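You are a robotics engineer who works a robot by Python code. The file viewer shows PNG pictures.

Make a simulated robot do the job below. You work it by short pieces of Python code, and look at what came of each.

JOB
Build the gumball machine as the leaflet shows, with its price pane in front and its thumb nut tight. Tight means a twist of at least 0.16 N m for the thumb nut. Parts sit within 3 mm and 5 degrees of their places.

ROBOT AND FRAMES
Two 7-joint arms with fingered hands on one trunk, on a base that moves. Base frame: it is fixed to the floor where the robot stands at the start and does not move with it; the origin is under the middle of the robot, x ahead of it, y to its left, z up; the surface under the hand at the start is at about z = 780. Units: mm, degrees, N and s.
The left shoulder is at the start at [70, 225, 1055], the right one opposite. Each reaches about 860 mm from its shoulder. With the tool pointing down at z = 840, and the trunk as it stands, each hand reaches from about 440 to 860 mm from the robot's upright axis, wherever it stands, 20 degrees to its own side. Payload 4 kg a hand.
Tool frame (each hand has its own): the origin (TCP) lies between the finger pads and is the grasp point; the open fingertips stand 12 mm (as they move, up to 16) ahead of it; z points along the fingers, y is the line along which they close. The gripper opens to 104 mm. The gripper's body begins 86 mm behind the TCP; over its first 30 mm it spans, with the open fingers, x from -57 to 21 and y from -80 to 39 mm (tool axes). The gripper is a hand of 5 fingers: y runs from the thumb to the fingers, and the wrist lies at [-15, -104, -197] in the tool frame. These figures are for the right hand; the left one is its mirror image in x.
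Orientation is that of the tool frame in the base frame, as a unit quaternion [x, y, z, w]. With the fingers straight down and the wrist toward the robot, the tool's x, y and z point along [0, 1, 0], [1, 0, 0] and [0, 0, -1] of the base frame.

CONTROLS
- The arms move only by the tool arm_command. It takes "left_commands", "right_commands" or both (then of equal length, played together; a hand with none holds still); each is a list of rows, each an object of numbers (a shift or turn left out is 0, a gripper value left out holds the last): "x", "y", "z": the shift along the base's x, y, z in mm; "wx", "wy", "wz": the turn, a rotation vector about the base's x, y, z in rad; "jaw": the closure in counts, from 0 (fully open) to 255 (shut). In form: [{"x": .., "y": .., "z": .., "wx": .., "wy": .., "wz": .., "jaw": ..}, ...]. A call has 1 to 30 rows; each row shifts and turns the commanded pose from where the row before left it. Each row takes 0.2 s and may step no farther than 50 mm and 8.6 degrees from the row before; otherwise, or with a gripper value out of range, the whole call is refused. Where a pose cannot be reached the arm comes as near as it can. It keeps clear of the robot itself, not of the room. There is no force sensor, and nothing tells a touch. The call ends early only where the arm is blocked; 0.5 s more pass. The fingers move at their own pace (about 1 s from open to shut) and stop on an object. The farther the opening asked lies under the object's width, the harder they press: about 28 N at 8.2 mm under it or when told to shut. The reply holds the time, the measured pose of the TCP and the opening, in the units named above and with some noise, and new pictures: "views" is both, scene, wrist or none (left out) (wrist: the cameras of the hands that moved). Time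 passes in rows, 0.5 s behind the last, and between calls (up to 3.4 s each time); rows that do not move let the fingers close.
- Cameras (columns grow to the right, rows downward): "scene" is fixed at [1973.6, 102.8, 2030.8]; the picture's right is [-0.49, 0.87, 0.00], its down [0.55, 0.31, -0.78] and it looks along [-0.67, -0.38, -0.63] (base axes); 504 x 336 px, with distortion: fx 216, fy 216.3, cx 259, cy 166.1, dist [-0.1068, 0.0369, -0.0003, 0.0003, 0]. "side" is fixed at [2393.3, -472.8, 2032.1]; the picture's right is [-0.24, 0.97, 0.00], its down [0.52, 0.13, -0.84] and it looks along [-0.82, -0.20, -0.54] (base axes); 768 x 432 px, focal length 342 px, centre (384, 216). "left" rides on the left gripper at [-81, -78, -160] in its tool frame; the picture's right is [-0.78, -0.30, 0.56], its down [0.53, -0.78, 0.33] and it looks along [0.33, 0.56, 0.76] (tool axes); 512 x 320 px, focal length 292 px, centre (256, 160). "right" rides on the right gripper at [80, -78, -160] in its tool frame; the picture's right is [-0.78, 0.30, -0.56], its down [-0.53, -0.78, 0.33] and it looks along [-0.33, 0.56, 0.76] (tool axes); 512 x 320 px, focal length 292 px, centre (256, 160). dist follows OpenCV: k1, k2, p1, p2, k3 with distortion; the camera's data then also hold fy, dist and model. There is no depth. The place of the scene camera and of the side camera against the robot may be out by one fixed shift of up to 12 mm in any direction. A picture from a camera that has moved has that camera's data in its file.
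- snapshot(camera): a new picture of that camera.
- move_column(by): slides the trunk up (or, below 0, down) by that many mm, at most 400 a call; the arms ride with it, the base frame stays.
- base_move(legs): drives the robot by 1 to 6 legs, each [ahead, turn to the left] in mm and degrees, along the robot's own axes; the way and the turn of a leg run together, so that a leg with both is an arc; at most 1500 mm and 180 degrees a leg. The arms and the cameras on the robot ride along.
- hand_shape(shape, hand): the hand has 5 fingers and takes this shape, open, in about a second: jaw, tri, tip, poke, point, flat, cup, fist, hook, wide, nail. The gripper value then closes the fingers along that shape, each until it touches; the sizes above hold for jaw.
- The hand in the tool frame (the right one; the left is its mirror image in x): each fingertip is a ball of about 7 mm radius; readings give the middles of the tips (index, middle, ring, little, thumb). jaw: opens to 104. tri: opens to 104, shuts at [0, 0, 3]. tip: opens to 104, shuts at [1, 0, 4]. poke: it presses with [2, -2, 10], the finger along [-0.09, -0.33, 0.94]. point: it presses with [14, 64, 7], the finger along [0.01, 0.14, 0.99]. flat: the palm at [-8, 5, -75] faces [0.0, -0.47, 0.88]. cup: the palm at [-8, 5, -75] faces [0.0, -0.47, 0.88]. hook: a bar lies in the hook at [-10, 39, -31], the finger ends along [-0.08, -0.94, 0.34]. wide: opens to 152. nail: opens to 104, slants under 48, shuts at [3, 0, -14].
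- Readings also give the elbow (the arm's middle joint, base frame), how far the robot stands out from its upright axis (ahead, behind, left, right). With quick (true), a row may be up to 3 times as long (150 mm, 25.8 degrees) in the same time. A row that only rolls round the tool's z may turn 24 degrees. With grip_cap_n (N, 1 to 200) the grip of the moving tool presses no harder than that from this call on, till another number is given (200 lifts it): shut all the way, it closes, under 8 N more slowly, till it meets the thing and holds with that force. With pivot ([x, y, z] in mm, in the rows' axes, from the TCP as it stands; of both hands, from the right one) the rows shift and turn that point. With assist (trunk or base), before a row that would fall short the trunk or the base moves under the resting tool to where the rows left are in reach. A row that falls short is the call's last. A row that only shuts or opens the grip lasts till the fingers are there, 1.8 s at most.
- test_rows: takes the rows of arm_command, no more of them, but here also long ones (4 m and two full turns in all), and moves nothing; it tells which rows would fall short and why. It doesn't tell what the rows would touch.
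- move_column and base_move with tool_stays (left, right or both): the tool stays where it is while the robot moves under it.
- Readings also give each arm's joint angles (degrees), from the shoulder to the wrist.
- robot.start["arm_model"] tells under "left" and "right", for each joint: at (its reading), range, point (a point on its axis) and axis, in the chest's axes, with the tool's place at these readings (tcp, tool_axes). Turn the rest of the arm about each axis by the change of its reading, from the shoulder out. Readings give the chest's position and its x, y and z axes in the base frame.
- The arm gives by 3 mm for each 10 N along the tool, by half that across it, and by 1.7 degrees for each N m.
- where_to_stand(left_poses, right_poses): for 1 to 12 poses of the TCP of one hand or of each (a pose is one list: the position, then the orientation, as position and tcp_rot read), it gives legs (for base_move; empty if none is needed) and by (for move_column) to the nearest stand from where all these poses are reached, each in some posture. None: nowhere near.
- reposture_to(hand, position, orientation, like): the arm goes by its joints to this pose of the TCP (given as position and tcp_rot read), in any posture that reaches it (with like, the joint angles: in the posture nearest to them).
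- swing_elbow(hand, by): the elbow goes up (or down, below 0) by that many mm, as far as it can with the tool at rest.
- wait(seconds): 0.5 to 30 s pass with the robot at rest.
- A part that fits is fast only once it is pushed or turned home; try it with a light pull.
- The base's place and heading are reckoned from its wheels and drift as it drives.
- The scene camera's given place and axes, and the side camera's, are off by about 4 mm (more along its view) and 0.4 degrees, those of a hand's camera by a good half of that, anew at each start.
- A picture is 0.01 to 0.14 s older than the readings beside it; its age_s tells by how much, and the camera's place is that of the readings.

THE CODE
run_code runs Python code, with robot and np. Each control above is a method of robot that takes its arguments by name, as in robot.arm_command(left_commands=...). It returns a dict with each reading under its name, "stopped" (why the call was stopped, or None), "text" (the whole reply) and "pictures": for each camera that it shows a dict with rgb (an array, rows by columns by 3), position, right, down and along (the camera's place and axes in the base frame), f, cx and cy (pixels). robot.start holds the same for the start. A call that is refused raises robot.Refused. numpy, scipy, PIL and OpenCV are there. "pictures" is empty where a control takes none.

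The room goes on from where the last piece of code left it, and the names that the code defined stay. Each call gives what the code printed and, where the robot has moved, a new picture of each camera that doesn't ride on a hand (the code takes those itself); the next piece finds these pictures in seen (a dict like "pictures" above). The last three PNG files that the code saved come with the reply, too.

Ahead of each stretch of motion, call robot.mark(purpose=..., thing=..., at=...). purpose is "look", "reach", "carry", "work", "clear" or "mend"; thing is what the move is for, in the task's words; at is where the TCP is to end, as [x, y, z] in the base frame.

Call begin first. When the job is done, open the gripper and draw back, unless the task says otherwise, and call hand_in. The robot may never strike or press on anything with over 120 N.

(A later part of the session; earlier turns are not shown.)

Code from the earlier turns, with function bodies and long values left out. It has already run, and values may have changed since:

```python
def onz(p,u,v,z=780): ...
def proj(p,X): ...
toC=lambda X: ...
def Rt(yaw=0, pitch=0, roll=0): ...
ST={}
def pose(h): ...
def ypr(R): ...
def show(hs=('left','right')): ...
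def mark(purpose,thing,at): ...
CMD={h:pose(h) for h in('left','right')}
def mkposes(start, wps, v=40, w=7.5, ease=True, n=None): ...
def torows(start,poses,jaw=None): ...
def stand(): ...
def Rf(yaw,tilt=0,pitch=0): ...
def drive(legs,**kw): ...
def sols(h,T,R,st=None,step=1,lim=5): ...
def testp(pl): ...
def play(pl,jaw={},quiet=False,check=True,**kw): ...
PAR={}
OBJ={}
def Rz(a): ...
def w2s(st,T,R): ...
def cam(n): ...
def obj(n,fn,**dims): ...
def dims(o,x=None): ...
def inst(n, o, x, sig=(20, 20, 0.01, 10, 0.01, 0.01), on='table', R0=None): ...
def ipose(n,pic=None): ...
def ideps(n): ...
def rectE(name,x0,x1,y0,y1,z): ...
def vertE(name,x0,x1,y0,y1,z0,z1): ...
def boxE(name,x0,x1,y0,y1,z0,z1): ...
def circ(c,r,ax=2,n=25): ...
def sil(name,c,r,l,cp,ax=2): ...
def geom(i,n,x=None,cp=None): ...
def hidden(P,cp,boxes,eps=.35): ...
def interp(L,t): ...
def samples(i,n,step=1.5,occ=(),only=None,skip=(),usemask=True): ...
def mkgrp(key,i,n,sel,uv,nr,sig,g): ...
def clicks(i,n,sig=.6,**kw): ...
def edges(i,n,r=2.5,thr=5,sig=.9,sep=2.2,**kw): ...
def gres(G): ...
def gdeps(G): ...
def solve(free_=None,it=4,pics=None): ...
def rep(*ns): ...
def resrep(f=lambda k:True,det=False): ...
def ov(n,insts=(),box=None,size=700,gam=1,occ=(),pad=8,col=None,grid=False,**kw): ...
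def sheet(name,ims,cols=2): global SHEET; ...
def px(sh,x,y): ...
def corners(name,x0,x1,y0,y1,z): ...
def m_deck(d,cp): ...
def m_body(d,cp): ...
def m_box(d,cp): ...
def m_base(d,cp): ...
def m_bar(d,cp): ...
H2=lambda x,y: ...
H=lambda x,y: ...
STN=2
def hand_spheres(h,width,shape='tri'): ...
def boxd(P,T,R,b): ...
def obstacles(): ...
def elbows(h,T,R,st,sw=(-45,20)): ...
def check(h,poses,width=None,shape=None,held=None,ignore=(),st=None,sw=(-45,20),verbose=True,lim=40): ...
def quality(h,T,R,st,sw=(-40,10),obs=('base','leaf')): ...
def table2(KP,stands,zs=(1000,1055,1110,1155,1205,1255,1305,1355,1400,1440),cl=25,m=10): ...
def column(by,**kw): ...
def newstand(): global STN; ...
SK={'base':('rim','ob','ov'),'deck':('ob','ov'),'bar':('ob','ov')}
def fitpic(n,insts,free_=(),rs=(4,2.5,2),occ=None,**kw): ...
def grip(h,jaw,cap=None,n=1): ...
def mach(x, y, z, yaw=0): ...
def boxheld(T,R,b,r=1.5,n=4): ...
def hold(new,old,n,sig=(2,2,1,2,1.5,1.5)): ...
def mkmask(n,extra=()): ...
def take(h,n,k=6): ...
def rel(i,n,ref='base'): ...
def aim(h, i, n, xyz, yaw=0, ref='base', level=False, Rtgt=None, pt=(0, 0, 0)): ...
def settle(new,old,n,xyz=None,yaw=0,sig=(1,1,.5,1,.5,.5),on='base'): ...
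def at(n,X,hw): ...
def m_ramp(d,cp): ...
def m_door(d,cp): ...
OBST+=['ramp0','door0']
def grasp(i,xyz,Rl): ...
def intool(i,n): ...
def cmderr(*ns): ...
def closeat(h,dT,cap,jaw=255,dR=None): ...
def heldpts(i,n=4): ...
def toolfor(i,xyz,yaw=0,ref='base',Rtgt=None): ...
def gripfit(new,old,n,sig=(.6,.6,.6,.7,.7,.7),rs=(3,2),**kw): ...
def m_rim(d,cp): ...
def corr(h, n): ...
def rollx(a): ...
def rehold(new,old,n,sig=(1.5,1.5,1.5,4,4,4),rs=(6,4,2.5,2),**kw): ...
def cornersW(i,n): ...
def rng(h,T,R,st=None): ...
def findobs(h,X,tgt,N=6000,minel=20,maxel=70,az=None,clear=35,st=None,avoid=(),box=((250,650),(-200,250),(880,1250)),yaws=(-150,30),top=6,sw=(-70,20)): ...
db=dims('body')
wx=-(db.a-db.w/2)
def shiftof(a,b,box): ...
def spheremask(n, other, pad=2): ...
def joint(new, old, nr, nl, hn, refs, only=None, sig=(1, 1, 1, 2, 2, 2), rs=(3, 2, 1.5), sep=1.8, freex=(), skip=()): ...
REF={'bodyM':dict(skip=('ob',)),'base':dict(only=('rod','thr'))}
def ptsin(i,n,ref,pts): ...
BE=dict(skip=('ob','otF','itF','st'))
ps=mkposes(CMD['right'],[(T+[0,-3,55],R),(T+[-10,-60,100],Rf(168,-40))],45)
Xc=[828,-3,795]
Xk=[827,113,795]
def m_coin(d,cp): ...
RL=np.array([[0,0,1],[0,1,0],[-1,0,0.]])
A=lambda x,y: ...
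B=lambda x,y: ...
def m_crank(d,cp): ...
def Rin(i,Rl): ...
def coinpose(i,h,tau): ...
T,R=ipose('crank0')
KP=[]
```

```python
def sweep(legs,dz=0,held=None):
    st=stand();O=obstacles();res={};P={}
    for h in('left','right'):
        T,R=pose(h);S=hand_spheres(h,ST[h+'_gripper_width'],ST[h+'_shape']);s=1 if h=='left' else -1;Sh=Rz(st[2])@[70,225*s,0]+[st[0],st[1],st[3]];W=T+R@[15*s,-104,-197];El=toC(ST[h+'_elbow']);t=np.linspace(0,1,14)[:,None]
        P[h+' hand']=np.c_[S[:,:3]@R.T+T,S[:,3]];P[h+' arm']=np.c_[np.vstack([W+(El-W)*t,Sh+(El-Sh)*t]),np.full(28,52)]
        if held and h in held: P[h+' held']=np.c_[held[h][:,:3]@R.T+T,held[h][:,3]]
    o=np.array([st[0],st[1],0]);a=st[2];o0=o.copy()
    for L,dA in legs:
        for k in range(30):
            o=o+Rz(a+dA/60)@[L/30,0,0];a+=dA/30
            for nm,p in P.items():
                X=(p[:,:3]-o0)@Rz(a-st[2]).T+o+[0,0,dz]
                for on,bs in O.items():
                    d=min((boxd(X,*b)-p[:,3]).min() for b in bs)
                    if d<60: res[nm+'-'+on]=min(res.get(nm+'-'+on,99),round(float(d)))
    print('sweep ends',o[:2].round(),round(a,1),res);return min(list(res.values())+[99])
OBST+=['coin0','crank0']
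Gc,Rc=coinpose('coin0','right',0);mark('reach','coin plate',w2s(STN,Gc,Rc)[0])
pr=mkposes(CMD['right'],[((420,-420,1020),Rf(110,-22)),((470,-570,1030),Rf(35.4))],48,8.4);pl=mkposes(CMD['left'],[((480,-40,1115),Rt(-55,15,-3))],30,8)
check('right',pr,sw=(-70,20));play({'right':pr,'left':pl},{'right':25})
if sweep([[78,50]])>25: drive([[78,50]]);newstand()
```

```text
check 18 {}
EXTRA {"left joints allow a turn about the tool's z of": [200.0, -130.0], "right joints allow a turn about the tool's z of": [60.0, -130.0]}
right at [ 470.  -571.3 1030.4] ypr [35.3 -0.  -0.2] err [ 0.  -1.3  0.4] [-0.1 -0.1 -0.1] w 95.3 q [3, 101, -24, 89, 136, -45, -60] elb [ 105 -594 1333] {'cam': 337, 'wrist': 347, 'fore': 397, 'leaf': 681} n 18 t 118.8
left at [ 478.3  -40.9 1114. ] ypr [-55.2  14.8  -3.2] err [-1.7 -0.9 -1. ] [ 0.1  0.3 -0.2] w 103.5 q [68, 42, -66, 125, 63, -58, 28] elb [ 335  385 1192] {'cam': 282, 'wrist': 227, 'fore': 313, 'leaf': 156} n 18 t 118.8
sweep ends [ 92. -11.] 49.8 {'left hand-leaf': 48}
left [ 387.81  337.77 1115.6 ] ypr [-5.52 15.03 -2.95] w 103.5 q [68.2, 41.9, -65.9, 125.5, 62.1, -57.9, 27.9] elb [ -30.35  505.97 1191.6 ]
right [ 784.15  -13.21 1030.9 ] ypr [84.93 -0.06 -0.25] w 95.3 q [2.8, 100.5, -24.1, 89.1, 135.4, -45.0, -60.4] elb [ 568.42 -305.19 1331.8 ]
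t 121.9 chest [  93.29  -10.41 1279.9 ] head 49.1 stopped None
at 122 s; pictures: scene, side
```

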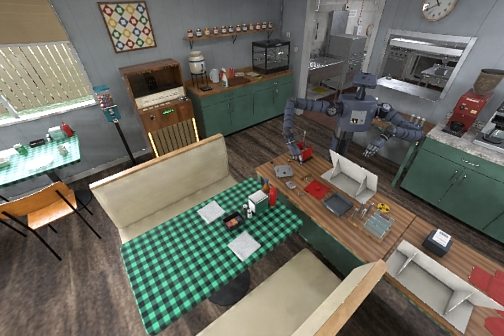

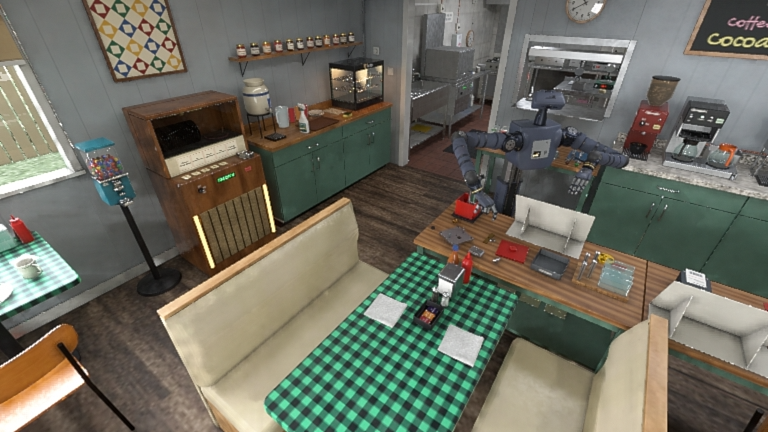

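```python
s=open('lib.py').read(); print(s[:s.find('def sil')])
for o in OBJ: rep('d_'+o)
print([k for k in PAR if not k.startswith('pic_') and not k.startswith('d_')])
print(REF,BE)
show(); print(stand())
```

```text
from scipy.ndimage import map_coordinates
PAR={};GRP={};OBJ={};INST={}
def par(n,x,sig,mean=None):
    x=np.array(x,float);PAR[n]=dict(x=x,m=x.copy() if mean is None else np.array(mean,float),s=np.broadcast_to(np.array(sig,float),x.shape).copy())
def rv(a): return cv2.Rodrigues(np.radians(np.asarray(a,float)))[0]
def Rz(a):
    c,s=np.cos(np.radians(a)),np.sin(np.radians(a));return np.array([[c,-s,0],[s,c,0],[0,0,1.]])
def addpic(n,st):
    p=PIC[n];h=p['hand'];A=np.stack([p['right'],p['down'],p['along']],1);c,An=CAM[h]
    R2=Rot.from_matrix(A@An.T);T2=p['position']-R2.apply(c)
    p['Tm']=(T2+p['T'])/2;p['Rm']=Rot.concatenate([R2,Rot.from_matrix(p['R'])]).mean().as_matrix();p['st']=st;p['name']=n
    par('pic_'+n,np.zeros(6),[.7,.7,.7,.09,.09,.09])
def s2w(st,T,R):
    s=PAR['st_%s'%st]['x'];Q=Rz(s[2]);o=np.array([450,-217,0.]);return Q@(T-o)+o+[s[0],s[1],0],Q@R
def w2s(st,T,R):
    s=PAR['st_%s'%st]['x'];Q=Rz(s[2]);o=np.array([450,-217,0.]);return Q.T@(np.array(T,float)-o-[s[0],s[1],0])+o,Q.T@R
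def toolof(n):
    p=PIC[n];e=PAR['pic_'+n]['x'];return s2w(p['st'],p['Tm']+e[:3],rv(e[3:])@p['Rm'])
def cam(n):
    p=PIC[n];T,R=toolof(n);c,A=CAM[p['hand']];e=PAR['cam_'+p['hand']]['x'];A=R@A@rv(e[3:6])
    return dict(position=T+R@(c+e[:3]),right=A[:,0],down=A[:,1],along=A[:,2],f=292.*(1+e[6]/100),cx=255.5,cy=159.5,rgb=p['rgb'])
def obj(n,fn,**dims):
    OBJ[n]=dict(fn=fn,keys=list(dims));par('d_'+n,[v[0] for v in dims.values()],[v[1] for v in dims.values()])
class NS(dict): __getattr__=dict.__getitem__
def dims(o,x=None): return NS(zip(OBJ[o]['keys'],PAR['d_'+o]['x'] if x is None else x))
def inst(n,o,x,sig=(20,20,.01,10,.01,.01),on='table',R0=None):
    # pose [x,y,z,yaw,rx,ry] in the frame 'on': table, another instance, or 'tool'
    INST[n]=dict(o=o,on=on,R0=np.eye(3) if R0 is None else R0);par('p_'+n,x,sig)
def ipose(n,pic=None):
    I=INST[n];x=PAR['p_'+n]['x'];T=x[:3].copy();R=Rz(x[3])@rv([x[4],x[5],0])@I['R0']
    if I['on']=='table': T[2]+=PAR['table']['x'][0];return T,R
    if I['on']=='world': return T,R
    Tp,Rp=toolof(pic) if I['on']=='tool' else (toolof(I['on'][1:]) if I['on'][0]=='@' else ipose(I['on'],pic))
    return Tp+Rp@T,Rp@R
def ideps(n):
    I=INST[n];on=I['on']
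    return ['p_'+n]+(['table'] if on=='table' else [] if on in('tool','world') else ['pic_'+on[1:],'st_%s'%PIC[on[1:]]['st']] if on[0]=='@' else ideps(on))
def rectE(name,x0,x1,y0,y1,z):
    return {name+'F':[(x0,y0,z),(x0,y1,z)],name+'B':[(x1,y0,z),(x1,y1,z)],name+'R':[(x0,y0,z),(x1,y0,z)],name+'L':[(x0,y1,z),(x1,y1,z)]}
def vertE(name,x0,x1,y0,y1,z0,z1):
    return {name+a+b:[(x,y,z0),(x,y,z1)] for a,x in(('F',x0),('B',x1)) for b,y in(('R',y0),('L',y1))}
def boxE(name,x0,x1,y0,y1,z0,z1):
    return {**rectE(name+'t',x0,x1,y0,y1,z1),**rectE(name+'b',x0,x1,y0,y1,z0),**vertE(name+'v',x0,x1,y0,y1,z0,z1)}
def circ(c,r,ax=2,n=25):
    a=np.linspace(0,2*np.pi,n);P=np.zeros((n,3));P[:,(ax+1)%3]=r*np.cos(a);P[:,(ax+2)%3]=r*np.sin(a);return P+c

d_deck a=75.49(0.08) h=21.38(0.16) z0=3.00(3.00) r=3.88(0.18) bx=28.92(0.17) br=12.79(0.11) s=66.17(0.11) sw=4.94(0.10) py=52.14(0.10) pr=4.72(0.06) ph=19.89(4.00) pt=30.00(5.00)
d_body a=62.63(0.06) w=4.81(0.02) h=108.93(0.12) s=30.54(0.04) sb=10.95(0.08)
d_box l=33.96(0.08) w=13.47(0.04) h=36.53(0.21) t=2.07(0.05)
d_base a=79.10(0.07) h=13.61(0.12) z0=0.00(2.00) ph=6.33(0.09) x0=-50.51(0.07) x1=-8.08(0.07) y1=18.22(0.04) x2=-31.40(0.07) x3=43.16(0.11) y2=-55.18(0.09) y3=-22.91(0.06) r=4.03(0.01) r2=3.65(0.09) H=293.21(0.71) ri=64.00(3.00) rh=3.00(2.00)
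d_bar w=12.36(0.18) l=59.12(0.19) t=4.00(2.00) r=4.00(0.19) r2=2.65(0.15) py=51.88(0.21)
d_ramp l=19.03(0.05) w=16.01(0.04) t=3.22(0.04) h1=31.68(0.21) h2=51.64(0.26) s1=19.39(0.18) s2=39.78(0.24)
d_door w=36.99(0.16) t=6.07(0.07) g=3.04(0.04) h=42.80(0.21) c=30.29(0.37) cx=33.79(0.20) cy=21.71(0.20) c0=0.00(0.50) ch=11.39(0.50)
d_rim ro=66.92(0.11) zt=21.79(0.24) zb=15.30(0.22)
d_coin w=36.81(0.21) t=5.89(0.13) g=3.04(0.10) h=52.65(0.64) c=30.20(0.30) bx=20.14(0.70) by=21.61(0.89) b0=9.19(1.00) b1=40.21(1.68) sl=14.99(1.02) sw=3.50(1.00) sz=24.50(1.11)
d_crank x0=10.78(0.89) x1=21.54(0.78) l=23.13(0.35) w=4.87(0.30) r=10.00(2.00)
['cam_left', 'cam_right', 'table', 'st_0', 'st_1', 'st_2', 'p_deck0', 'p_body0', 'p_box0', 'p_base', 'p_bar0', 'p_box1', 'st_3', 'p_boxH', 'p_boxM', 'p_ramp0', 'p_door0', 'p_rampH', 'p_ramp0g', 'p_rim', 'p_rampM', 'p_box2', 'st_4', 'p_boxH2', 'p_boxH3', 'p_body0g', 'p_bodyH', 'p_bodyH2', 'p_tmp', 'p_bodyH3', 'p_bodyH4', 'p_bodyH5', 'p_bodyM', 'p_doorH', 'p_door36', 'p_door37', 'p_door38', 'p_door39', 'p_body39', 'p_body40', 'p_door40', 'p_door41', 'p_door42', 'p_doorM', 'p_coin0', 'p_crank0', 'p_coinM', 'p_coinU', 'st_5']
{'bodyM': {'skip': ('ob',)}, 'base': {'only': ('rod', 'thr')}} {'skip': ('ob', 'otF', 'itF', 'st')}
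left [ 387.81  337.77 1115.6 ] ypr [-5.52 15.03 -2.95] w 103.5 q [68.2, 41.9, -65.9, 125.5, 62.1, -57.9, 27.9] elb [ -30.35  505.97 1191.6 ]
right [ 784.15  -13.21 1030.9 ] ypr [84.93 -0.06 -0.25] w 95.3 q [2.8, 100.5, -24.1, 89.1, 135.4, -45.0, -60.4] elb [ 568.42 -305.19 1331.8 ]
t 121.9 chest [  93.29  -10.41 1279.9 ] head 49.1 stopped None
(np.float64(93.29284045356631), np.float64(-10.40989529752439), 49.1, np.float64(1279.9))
at 122 s; pictures: none, as the robot has not moved
```

```python
take('right','R46');take('left','L46')
sheet('a.png',[ov('R46',['coin0','crank0','bar0','deck0'],box=(0,0,512,320),size=1200),ov('L46',[],box=(0,0,512,320),size=1200)],cols=1)
```

```text
at 122 s; pictures: a.png
```

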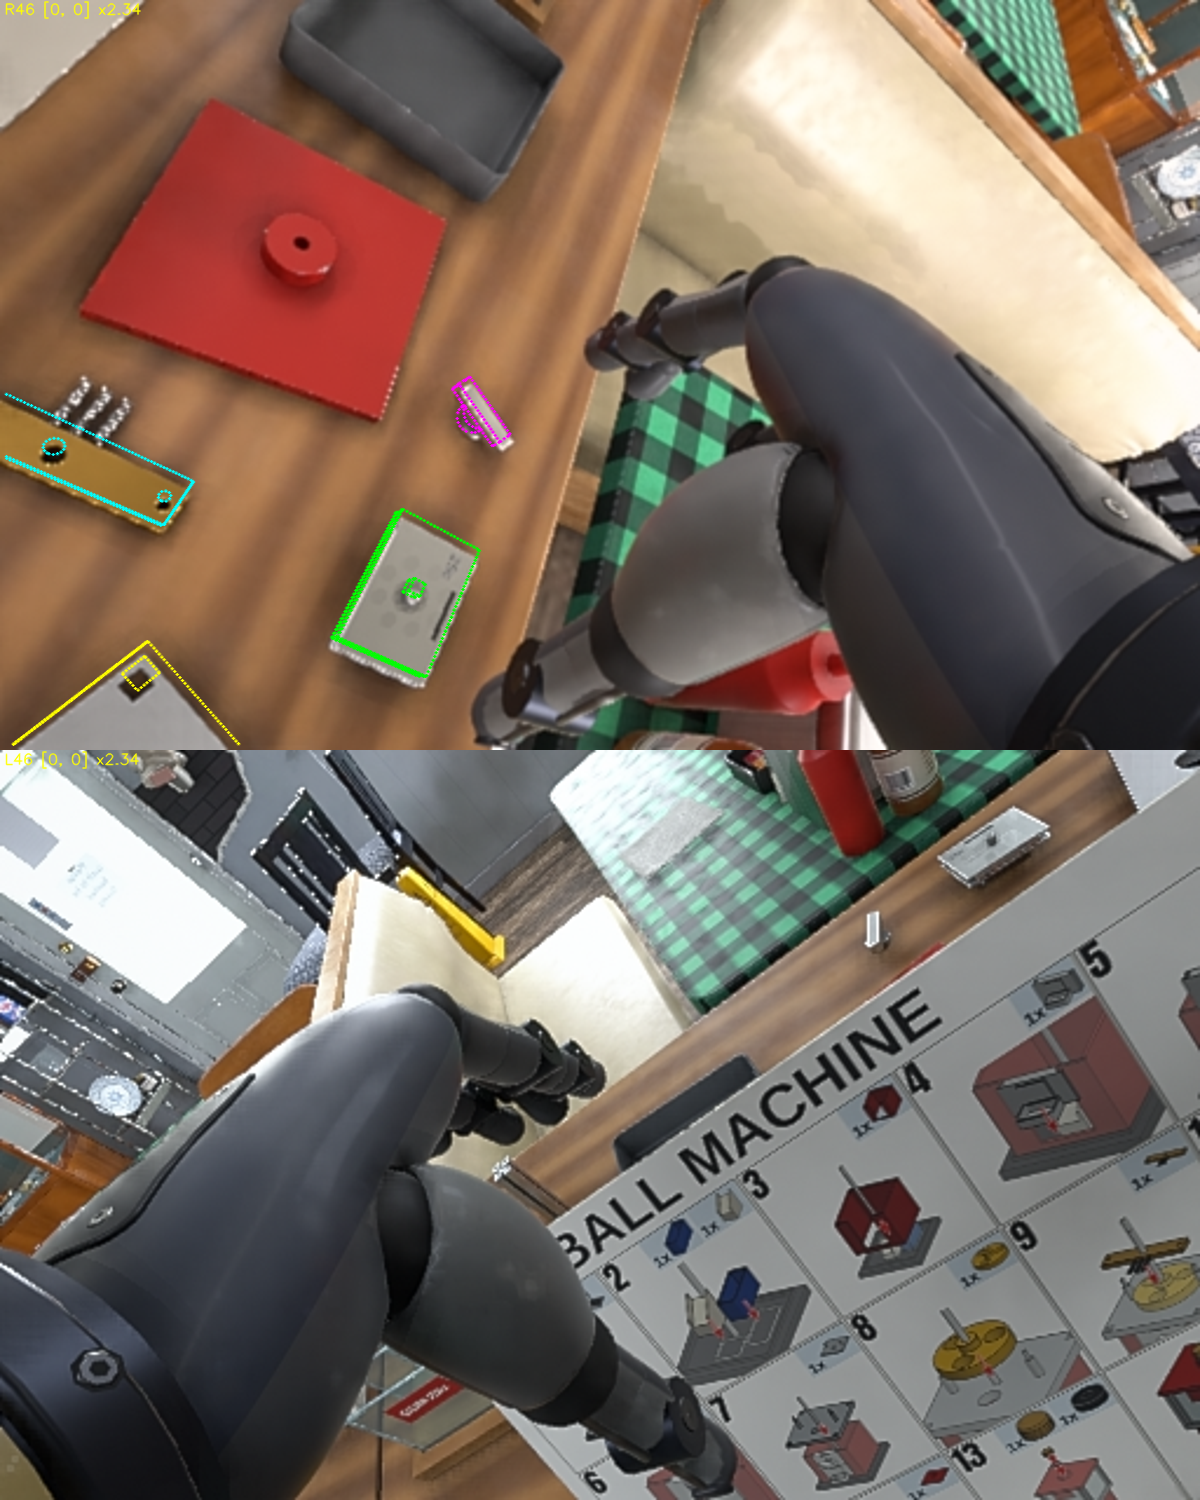

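```python
print(SK)
sheet('a.png',[ov('R46',['coin0'],size=700,pad=12),ov('R46',['crank0'],size=700,pad=12),ov('R46',['bar0'],size=700),ov('R46',['deck0'],size=700)],cols=2)
sheet('b.png',[ov('R46',[],box=at('R46',ipose('coin0')[0]+[0,0,0],45),size=700),ov('R46',[],box=at('R46',ipose('crank0')[0],25),size=700),ov('L46',[],box=(425,42,30),size=700),ov('L46',[],box=(375,77,15),size=700)],cols=2)
```

```text
{'base': ('rim', 'ob', 'ov'), 'deck': ('ob', 'ov'), 'bar': ('ob', 'ov'), 'ramp': ('ob',), 'rim': ('b',), 'body': ('ob',), 'box': ('it',)}
at 122 s; pictures: a.png, b.png
```

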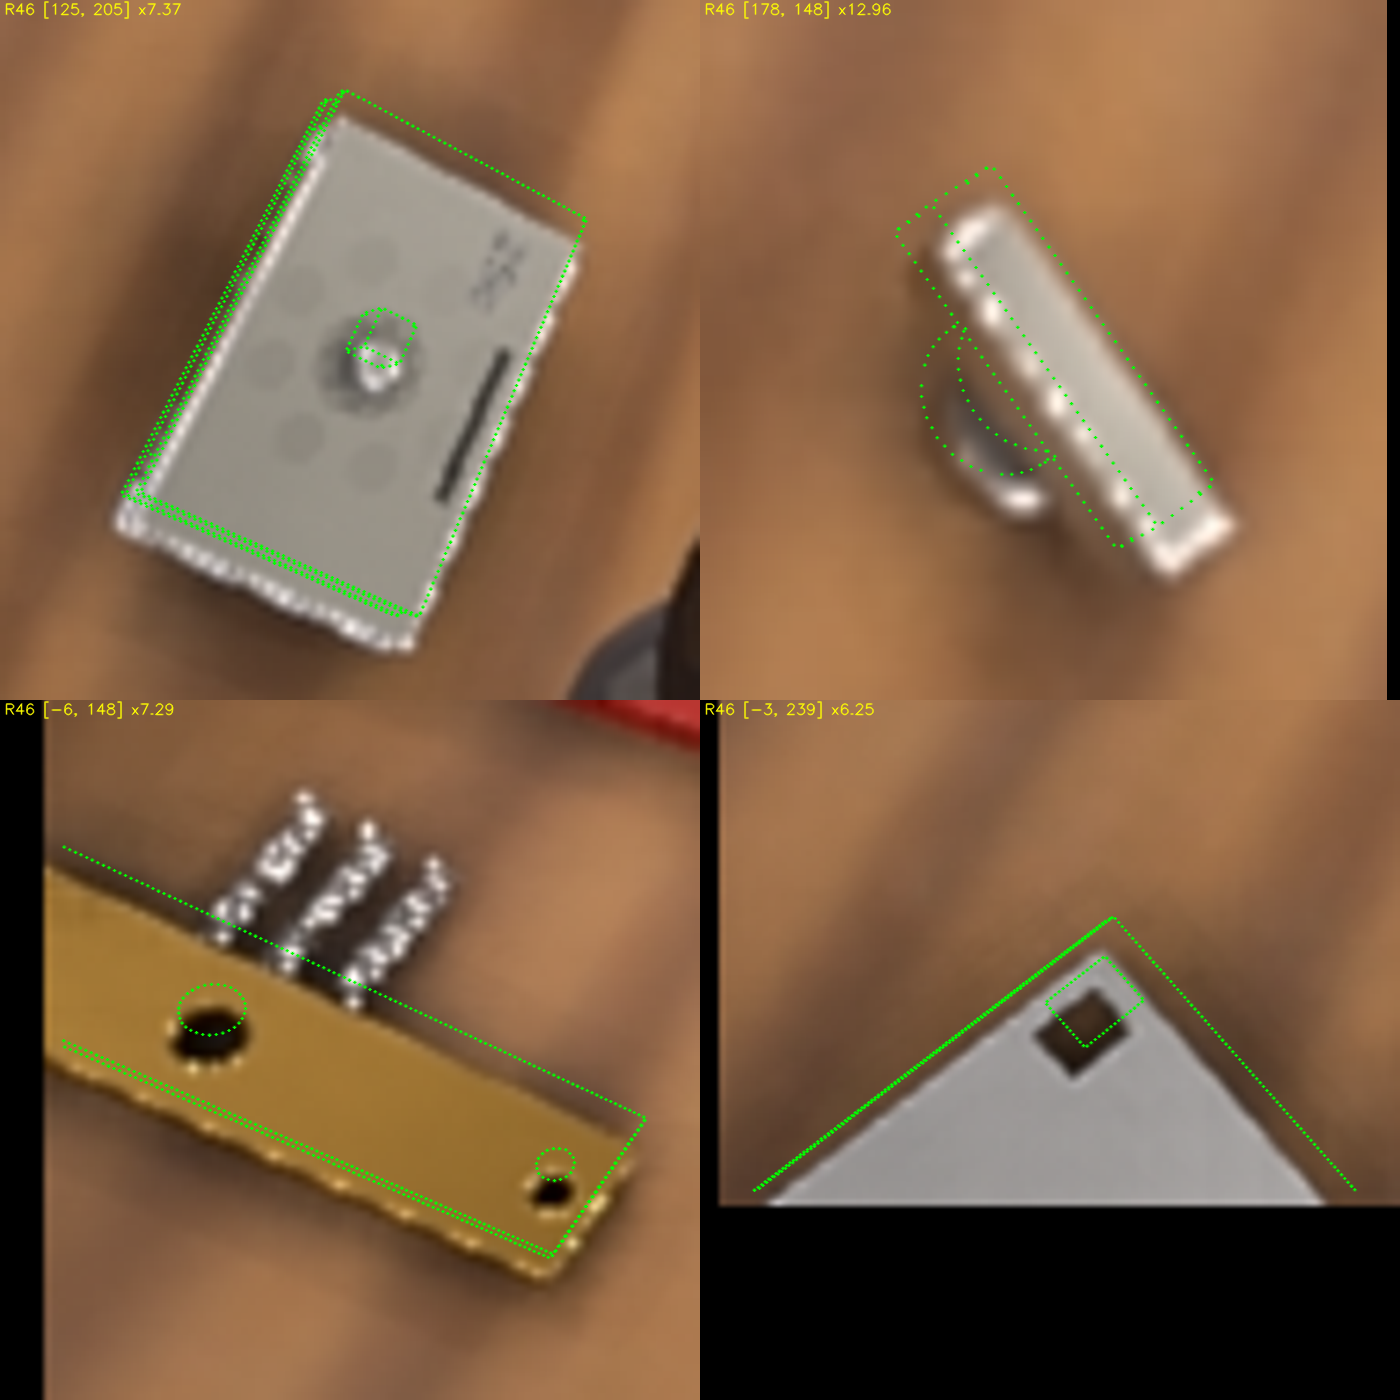

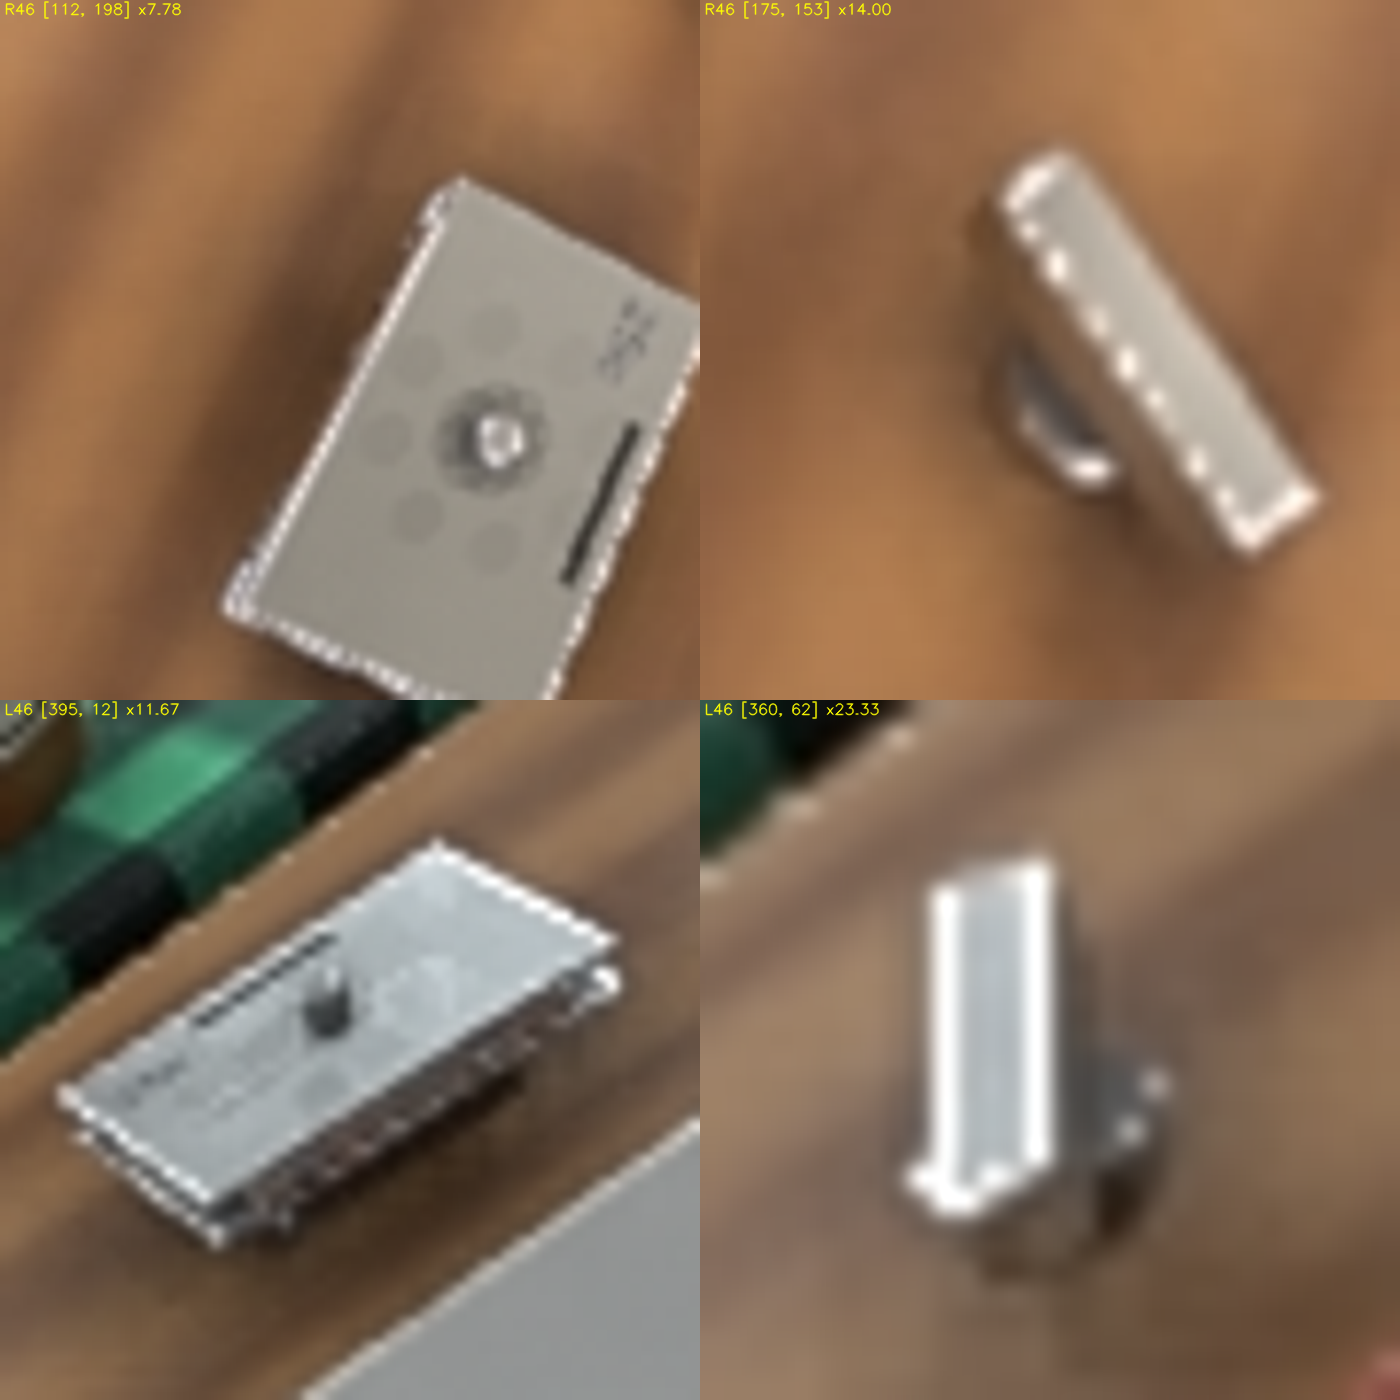

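```python
A=lambda x,y:px('a',x,y);B=lambda x,y:px('b',x,y)
clicks('bar0','R46',hole=A(210,1036),hR=A(551,1191)) if np.linalg.norm(proj(cam('R46'),ipose('bar0')[0]+ipose('bar0')[1]@[0,-52,0])-A(551,1191))<15 else clicks('bar0','R46',hole=A(210,1036),hL=A(551,1191))
T,R=ipose('deck0');g=geom('deck0','R46');best_=min((np.linalg.norm(proj(cam('R46'),T+R@np.array(v))-A(1081,1032)),k) for k,v in g['p'].items());print(best_)
clicks('deck0','R46',**{best_[1]:A(1081,1032)})
solve(['st_5','pic_R46'],it=3);rep('st_5','pic_R46')
fitpic('R46',['bar0','deck0'],rs=(2,2))
for n in('R46','L46'):
    for i in('coin0','crank0'): edges(i,n,r=2.5,only=('f','o','k') if i=='coin0' else ('o',),sep=1.2)
for it in range(2):
    solve(['p_coin0','p_crank0','pic_R46','pic_L46','st_5'],it=2)
    for n in('R46','L46'):
        for i in('coin0','crank0'): edges(i,n,r=2,only=('f','o','k') if i=='coin0' else ('o',),sep=1.2)
rep('p_coin0','p_crank0','st_5','pic_R46','pic_L46');resrep(lambda k:k[1] in('R46','L46'))
sheet('a.png',[ov('R46',['coin0'],size=700,pad=8),ov('R46',['crank0'],size=700,pad=8),ov('L46',['coin0'],size=700),ov('L46',['crank0'],size=700,pad=4)],cols=2)
sheet('b.png',[ov('R46',[],box=(20,30,200,190),size=1100)],cols=1)
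```

```text
(np.float64(5.431316308160668), 'sFR')
st_5 [0.72 2.05 0.72] +- [1.27 1.47 0.29]
pic_R46 [0.02 0.03 0.03 0.   0.   0.01] +- [0.69 0.69 0.68 0.09 0.09 0.09]
('bar0', 'R46', 'c') 4 med|r| 0.20 ; ('deck0', 'R46', 'c') 2 med|r| 0.22 ; ('bar0', 'R46', 'e') 86 med|r| 0.19 ; ('deck0', 'R46', 'e') 52 med|r| 0.11 ; 
pic_R46 [0.02 0.03 0.3  0.   0.01 0.01] +- [0.69 0.69 0.59 0.09 0.09 0.09]
st_5 [0.66 2.24 0.71] +- [0.9  1.02 0.13]
p_coin0 [791.16  -1.87  20.38  -4.65   0.     0.  ] +- [0.31 0.28 0.32 0.33 0.01 0.01]
p_crank0 [821.14 117.72   0.    59.46   0.     0.  ] +- [0.33 0.23 0.01 0.63 0.01 0.01]
st_5 [0.22 2.47 0.55] +- [0.84 0.91 0.11]
pic_R46 [ 0.2   0.43 -0.22 -0.    0.02 -0.  ] +- [0.65 0.62 0.46 0.09 0.09 0.09]
pic_L46 [-0.19 -0.4  -0.19 -0.03  0.04 -0.06] +- [0.66 0.63 0.63 0.08 0.07 0.08]
('bar0', 'R46', 'c') 4 med|r| 0.26 ; ('deck0', 'R46', 'c') 2 med|r| 0.17 ; ('bar0', 'R46', 'e') 86 med|r| 0.19 ; ('deck0', 'R46', 'e') 52 med|r| 0.15 ; ('coin0', 'R46', 'e') 59 med|r| 0.24 ; ('crank0', 'R46', 'e') 48 med|r| 0.20 ; ('coin0', 'L46', 'e') 34 med|r| 0.07 ; ('crank0', 'L46', 'e') 24 med|r| 0.36 ;
at 122 s; pictures: a.png, b.png
```

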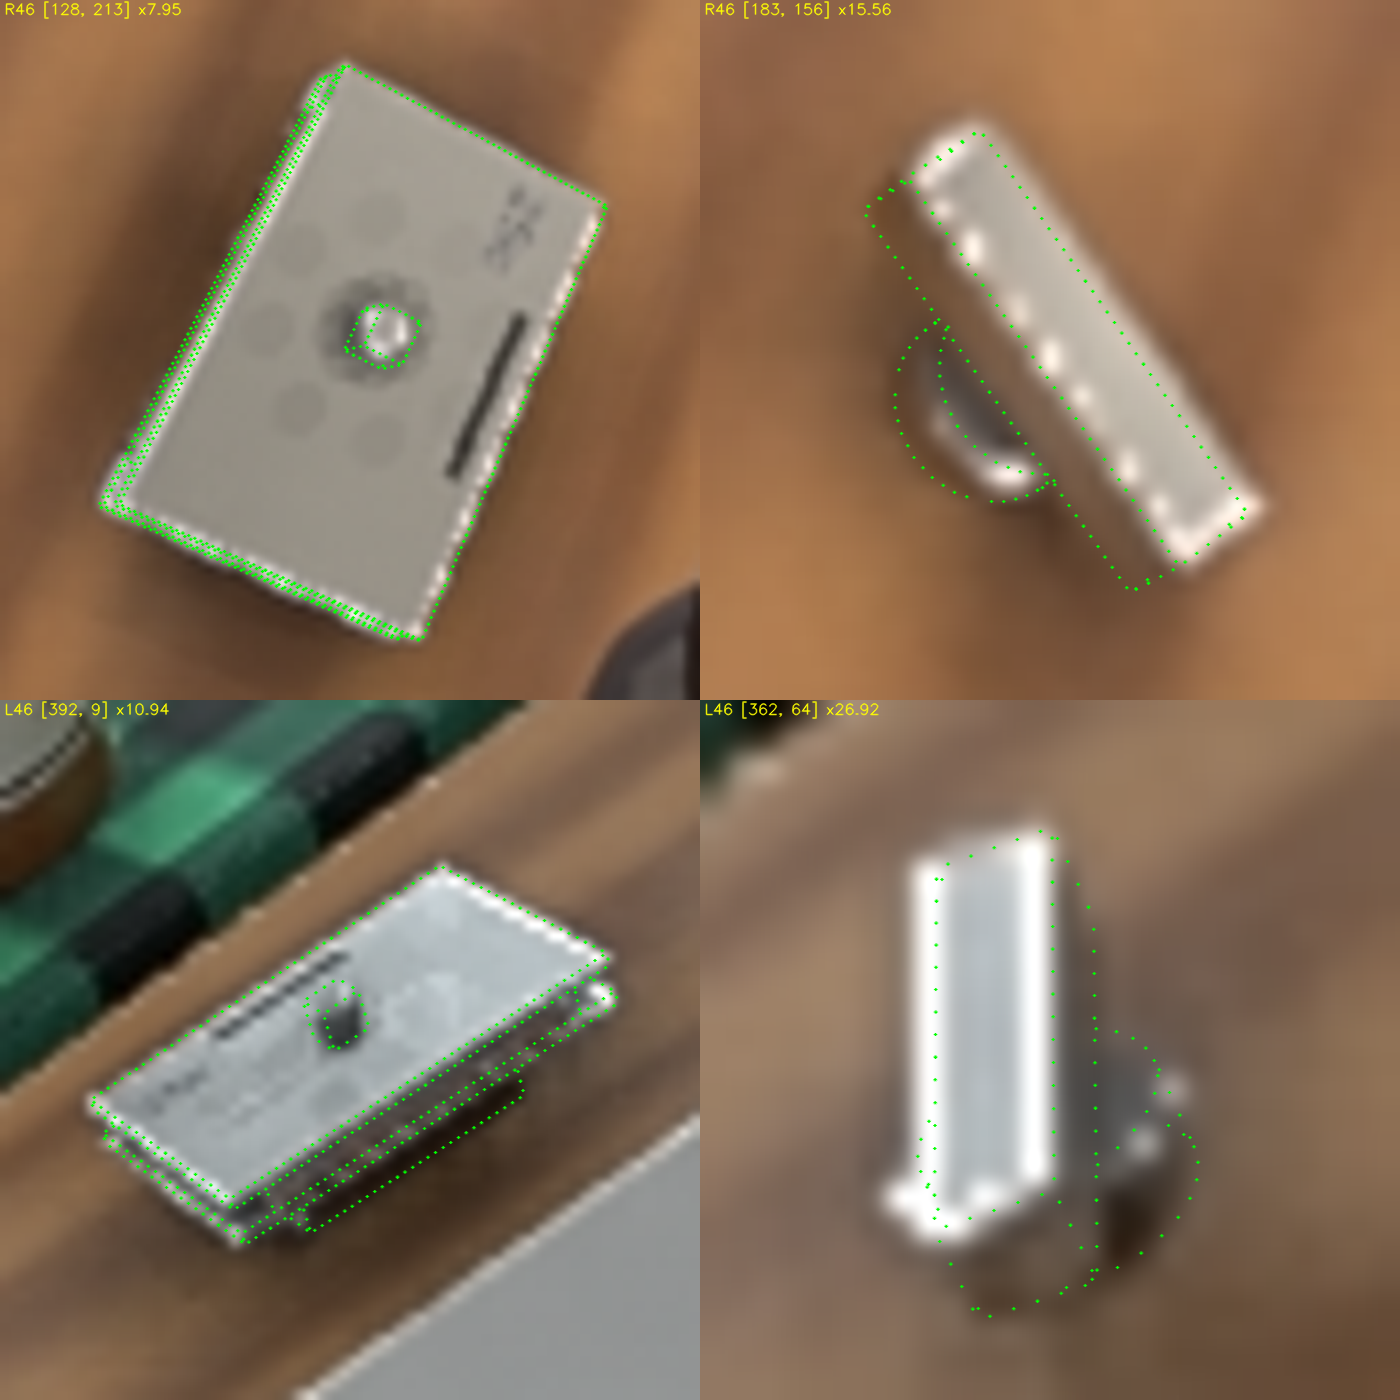

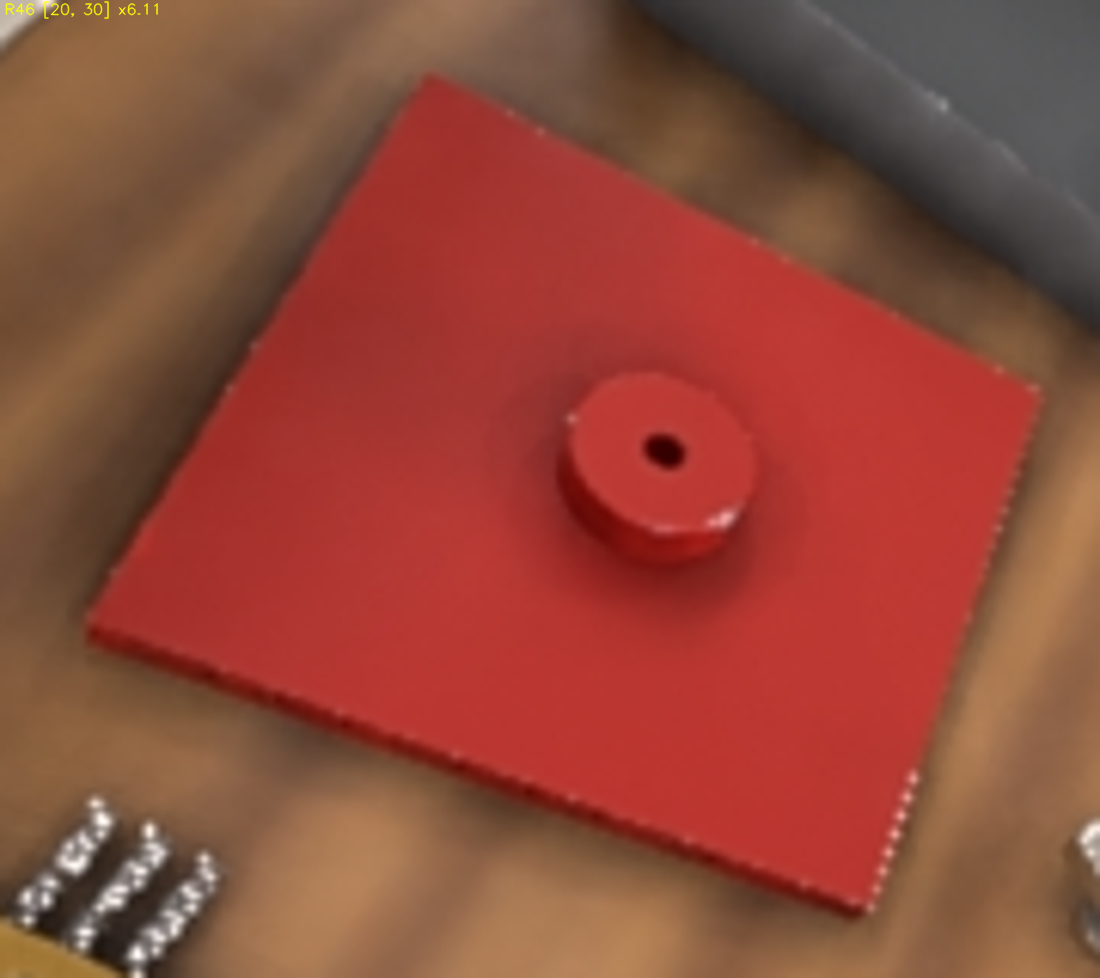

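```python
def m_lid(d,cp):
    e={**boxE('o',-d.a,d.a,-d.a,d.a,-d.t,0),'boss':circ((0,0,d.bh),d.br),'foot':circ((0,0,0),d.br),'hole':circ((0,0,d.bh),d.r,n=13),**sil('bs',(0,0,0),d.br,d.bh,cp)}
    return dict(e=e,b=[(-d.a,d.a,-d.a,d.a,-d.t,0),(0,0,d.br,(0,d.bh))],p={**corners('t',-d.a,d.a,-d.a,d.a,0),'hole':(0,0,d.bh)})
obj('lid',m_lid,a=(79,3),t=(6,2),br=(20,3),bh=(14,4),r=(4.2,.5))
c=cam('R46');P4=[onz(c,*B(*q),z=790) for q in((88,622),(428,70),(1043,390),(868,905))];print(np.round(P4,1))
ctr=np.mean(P4,0);d=P4[3]-P4[0];yaw=np.degrees(np.arctan2(d[1],d[0]));print(ctr,yaw)
inst('lid0','lid',[ctr[0],ctr[1],10,yaw,0,0],(10,10,5,5,.01,.01))
clicks('lid0','R46',tFR=B(88,622),tFL=B(428,70),tBL=B(1043,390),tBR=B(868,905),hole=B(664,451))
solve(['p_lid0','d_lid'],it=3)
for r_ in(3,2): edges('lid0','R46',r=r_,sep=1.5);solve(['p_lid0','d_lid'],it=2)
rep('p_lid0','d_lid');OBST.append('lid0')
sheet('a.png',[ov('R46',['lid0'],size=900)],cols=1)
Tg,Rg=w2s(STN,*coinpose('coin0','right',0));print(Tg,ypr(Rg))
ps=mkposes(CMD['right'],[(Tg+[0,0,45],Rg),(Tg,Rg)])
print(testp({'right':ps}));check('right',ps,width=95,shape='tri',sw=(-45,60))
for dz in(0,45,120,230): print(dz,rng('right',Tg+[0,0,dz],Rg))
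sols('right',Tg,Rg)
print(robot.test_rows(right_commands=torows(CMD['right'],ps))['text'])
```

```text
[[604.5  71.3 790. ]
 [585.9 230.1 790. ]
 [744.6 249.3 790. ]
 [761.8  90.3 790. ]]
[674.23 160.24 790.  ] 6.8730387736652645
p_lid0 [674.26 160.04  10.45   6.65   0.     0.  ] +- [0.3  2.72 4.54 0.22 0.01 0.01]
d_lid a=79.61(0.94) t=6.00(2.00) br=20.02(0.30) bh=16.22(0.75) r=4.20(0.31)
[830.82 -11.09 804.01] [84.79 -0.    0.  ]
True
check 7 {'arm-base': (12, 5, ''), 'hand-table': (12, 6, 16), 'hand-coin0': (10, 6, 17)}
0 sw -125..32 best 48 at -5 q=[22, 60, -33, 50, 112, -53, -78]
45 sw -127..37 best 56 at -7 q=[18, 64, -25, 59, 107, -56, -71]
120 sw -124..33 best 54 at -4 q=[16, 73, -23, 69, 110, -58, -63]
230 sw -84..5 best 49 at -1 q=[29, 84, -31, 76, 115, -63, -55]
[ 17  42  13  50  71 -72 -78] 42 [ 538 -185 1056] {'cam': 286, 'wrist': 351, 'fore': 37, 'leaf': 202}
[ 19  38  21  50  63 -76 -80] 38 [ 533 -168 1045] {'cam': 286, 'wrist': 351, 'fore': 40, 'leaf': 184}
[ 21  35  29  50  54 -80 -82] 35 [ 530 -150 1038] {'cam': 286, 'wrist': 351, 'fore': 48, 'leaf': 165}
[ 23  31  36  50  46 -83 -85] 31 [ 528 -130 1033] {'cam': 286, 'wrist': 351, 'fore': 61, 'leaf': 145}
[ 26  28  44  50  37 -86 -88] 28 [ 527 -109 1031] {'cam': 286, 'wrist': 351, 'fore': 77, 'leaf': 126}
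[ 30  25  51  50  28 -89 -92] 26 [ 529  -89 1033] {'cam': 286, 'wrist': 351, 'fore': 95, 'leaf': 106}
[ 33  23  59  50  19 -90 -96] 24 [ 531  -69 1038] {'cam': 286, 'wrist': 351, 'fore': 113, 'leaf': 89}
[  37   21   67   50   10  -91 -100] 23 [ 536  -51 1046] {'cam': 286, 'wrist': 351, 'fore': 132, 'leaf': 73}
[  42   20   74   50    1  -92 -104] 23 [ 542  -34 1056] {'cam': 286, 'wrist': 351, 'fore': 149, 'leaf': 62}
[  46   19   82   50   -8  -91 -109] 23 [ 549  -20 1069] {'cam': 286, 'wrist': 351, 'fore': 165, 'leaf': 57}
[  50   19   90   50  -17  -91 -113] 24 [ 557   -8 1084] {'cam': 286, 'wrist': 351, 'fore': 179, 'leaf': 59}
[  55   19   97   50  -26  -89 -117] 26 [ 566    0 1100] {'cam': 286, 'wrist': 351, 'fore': 191, 'leaf': 68}
[  59   20  105   50  -35  -87 -121] 28 [ 575    5 1118] {'cam': 286, 'wrist': 351, 'fore': 201, 'leaf': 81}
[  63   21  113   50  -44  -84 -124] 31 [ 585    7 1136] {'cam': 286, 'wrist': 351, 'fore': 210, 'leaf': 98}
[  67   23  120   50  -52  -81 -127] 26 [ 595    5 1154] {'cam': 286, 'wrist': 351, 'fore': 217, 'leaf': 117}
[  71   25  128   50  -61  -77 -130] 18 [ 604   -1 1171] {'cam': 286, 'wrist': 351, 'fore': 222, 'leaf': 137}
[  74   28  136   50  -69  -73 -131] 11 [ 612  -10 1188] {'cam': 286, 'wrist': 351, 'fore': 225, 'leaf': 156}
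[ 51  67 -91  50 153 -42 -92] 10 [ 607 -214 1187] {'cam': 286, 'wrist': 351, 'fore': 129, 'leaf': 274}
[ 40  67 -72  50 141 -44 -87] 23 [ 598 -222 1171] {'cam': 286, 'wrist': 351, 'fore': 113, 'leaf': 272}
[ 31  65 -55  50 129 -47 -83] 35 [ 589 -227 1153] {'cam': 286, 'wrist': 351, 'fore': 97, 'leaf': 268}
[ 25  62 -40  50 117 -51 -80] 46 [ 579 -229 1135] {'cam': 286, 'wrist': 351, 'fore': 81, 'leaf': 262}
[ 20  59 -27  50 107 -55 -77] 48 [ 570 -227 1117] {'cam': 286, 'wrist': 351, 'fore': 67, 'leaf': 254}
[ 17  55 -15  50  98 -59 -76] 48 [ 561 -221 1100] {'cam': 286, 'wrist': 351, 'fore': 55, 'leaf': 244}
[ 16  51  -5  50  88 -64 -76] 48 [ 552 -212 1083] {'cam': 286, 'wrist': 351, 'fore': 46, 'leaf': 232}
[ 16  47   4  50  80 -68 -77] 47 [ 545 -200 1068] {'cam': 286, 'wrist': 351, 'fore': 40, 'leaf': 218}
[  17   42   13   50 -109   72  102] 42 [ 538 -185 1056] {'cam': 286, 'wrist': 351, 'fore': 37, 'leaf': 202}
[  19   38   21   50 -117   76  100] 38 [ 533 -168 1045] {'cam': 286, 'wrist': 351, 'fore': 40, 'leaf': 184}
[  21   35   29   50 -126   80   98] 35 [ 530 -150 1038] {'cam': 286, 'wrist': 351, 'fore': 48, 'leaf': 165}
[  23   31   36   50 -134   83   95] 29 [ 528 -130 1033] {'cam': 286, 'wrist': 351, 'fore': 61, 'leaf': 145}
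[  26   28   44   50 -143   86   92] 20 [ 527 -109 1031] {'cam': 286, 'wrist': 351, 'fore': 77, 'leaf': 126}
[  30   25   51   50 -152   89   88] 11 [ 529  -89 1033] {'cam': 286, 'wrist': 351, 'fore': 95, 'leaf': 106}
[ 55  19  97  50 154  89  63] 10 [ 566    0 1100] {'cam': 286, 'wrist': 351, 'fore': 191, 'leaf': 68}
[ 59  20 105  50 145  87  59] 19 [ 575    5 1118] {'cam': 286, 'wrist': 351, 'fore': 201, 'leaf': 81}
[ 63  21 113  50 136  84  56] 27 [ 585    7 1136] {'cam': 286, 'wrist': 351, 'fore': 210, 'leaf': 98}
[ 67  23 120  50 128  81  53] 26 [ 595    5 1154] {'cam': 286, 'wrist': 351, 'fore': 217, 'leaf': 117}
[ 71  25 128  50 119  77  50] 18 [ 604   -1 1171] {'cam': 286, 'wrist': 351, 'fore': 222, 'leaf': 137}
[ 74  28 136  50 111  73  49] 11 [ 612  -10 1188] {'cam': 286, 'wrist': 351, 'fore': 225, 'leaf': 156}
[  76   62 -141   50   15   40   68] 5 [ 628 -171 1226] {'cam': 286, 'wrist': 351, 'fore': 173, 'leaf': 270}
[  70   65 -126   50    1   40   75] 20 [ 623 -188 1215] {'cam': 286, 'wrist': 351, 'fore': 159, 'leaf': 273}
[  61   67 -109   50  -13   40   81] 37 [ 615 -202 1202] {'cam': 286, 'wrist': 351, 'fore': 144, 'leaf': 275}
[ 51  67 -91  50 -27  42  88] 48 [ 607 -214 1187] {'cam': 286, 'wrist': 351, 'fore': 129, 'leaf': 274}
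[ 40  67 -72  50 -39  44  93] 48 [ 598 -222 1171] {'cam': 286, 'wrist': 351, 'fore': 113, 'leaf': 272}
[ 31  65 -55  50 -51  47  97] 48 [ 589 -227 1153] {'cam': 286, 'wrist': 351, 'fore': 97, 'leaf': 268}
[ 25  62 -40  50 -63  51 100] 48 [ 579 -229 1135] {'cam': 286, 'wrist': 351, 'fore': 81, 'leaf': 262}
[ 20  59 -27  50 -73  55 103] 48 [ 570 -227 1117] {'cam': 286, 'wrist': 351, 'fore': 67, 'leaf': 254}
[ 17  55 -15  50 -82  59 104] 48 [ 561 -221 1100] {'cam': 286, 'wrist': 351, 'fore': 55, 'leaf': 244}
[ 16  51  -5  50 -92  64 104] 48 [ 552 -212 1083] {'cam': 286, 'wrist': 351, 'fore': 46, 'leaf': 232}
[  16   47    4   50 -100   68  103] 47 [ 545 -200 1068] {'cam': 286, 'wrist': 351, 'fore': 40, 'leaf': 218}
every row is in reach
right fingertips at the last pose, as now bent (base frame): [[783.0, -270.0, 799.0], [798.0, -279.0, 799.0], [786.0, -340.0, 859.0], [796.0, -346.0, 865.0], [741.0, -371.0, 800.0]]
at 122 s; pictures: scene, side, a.png
```

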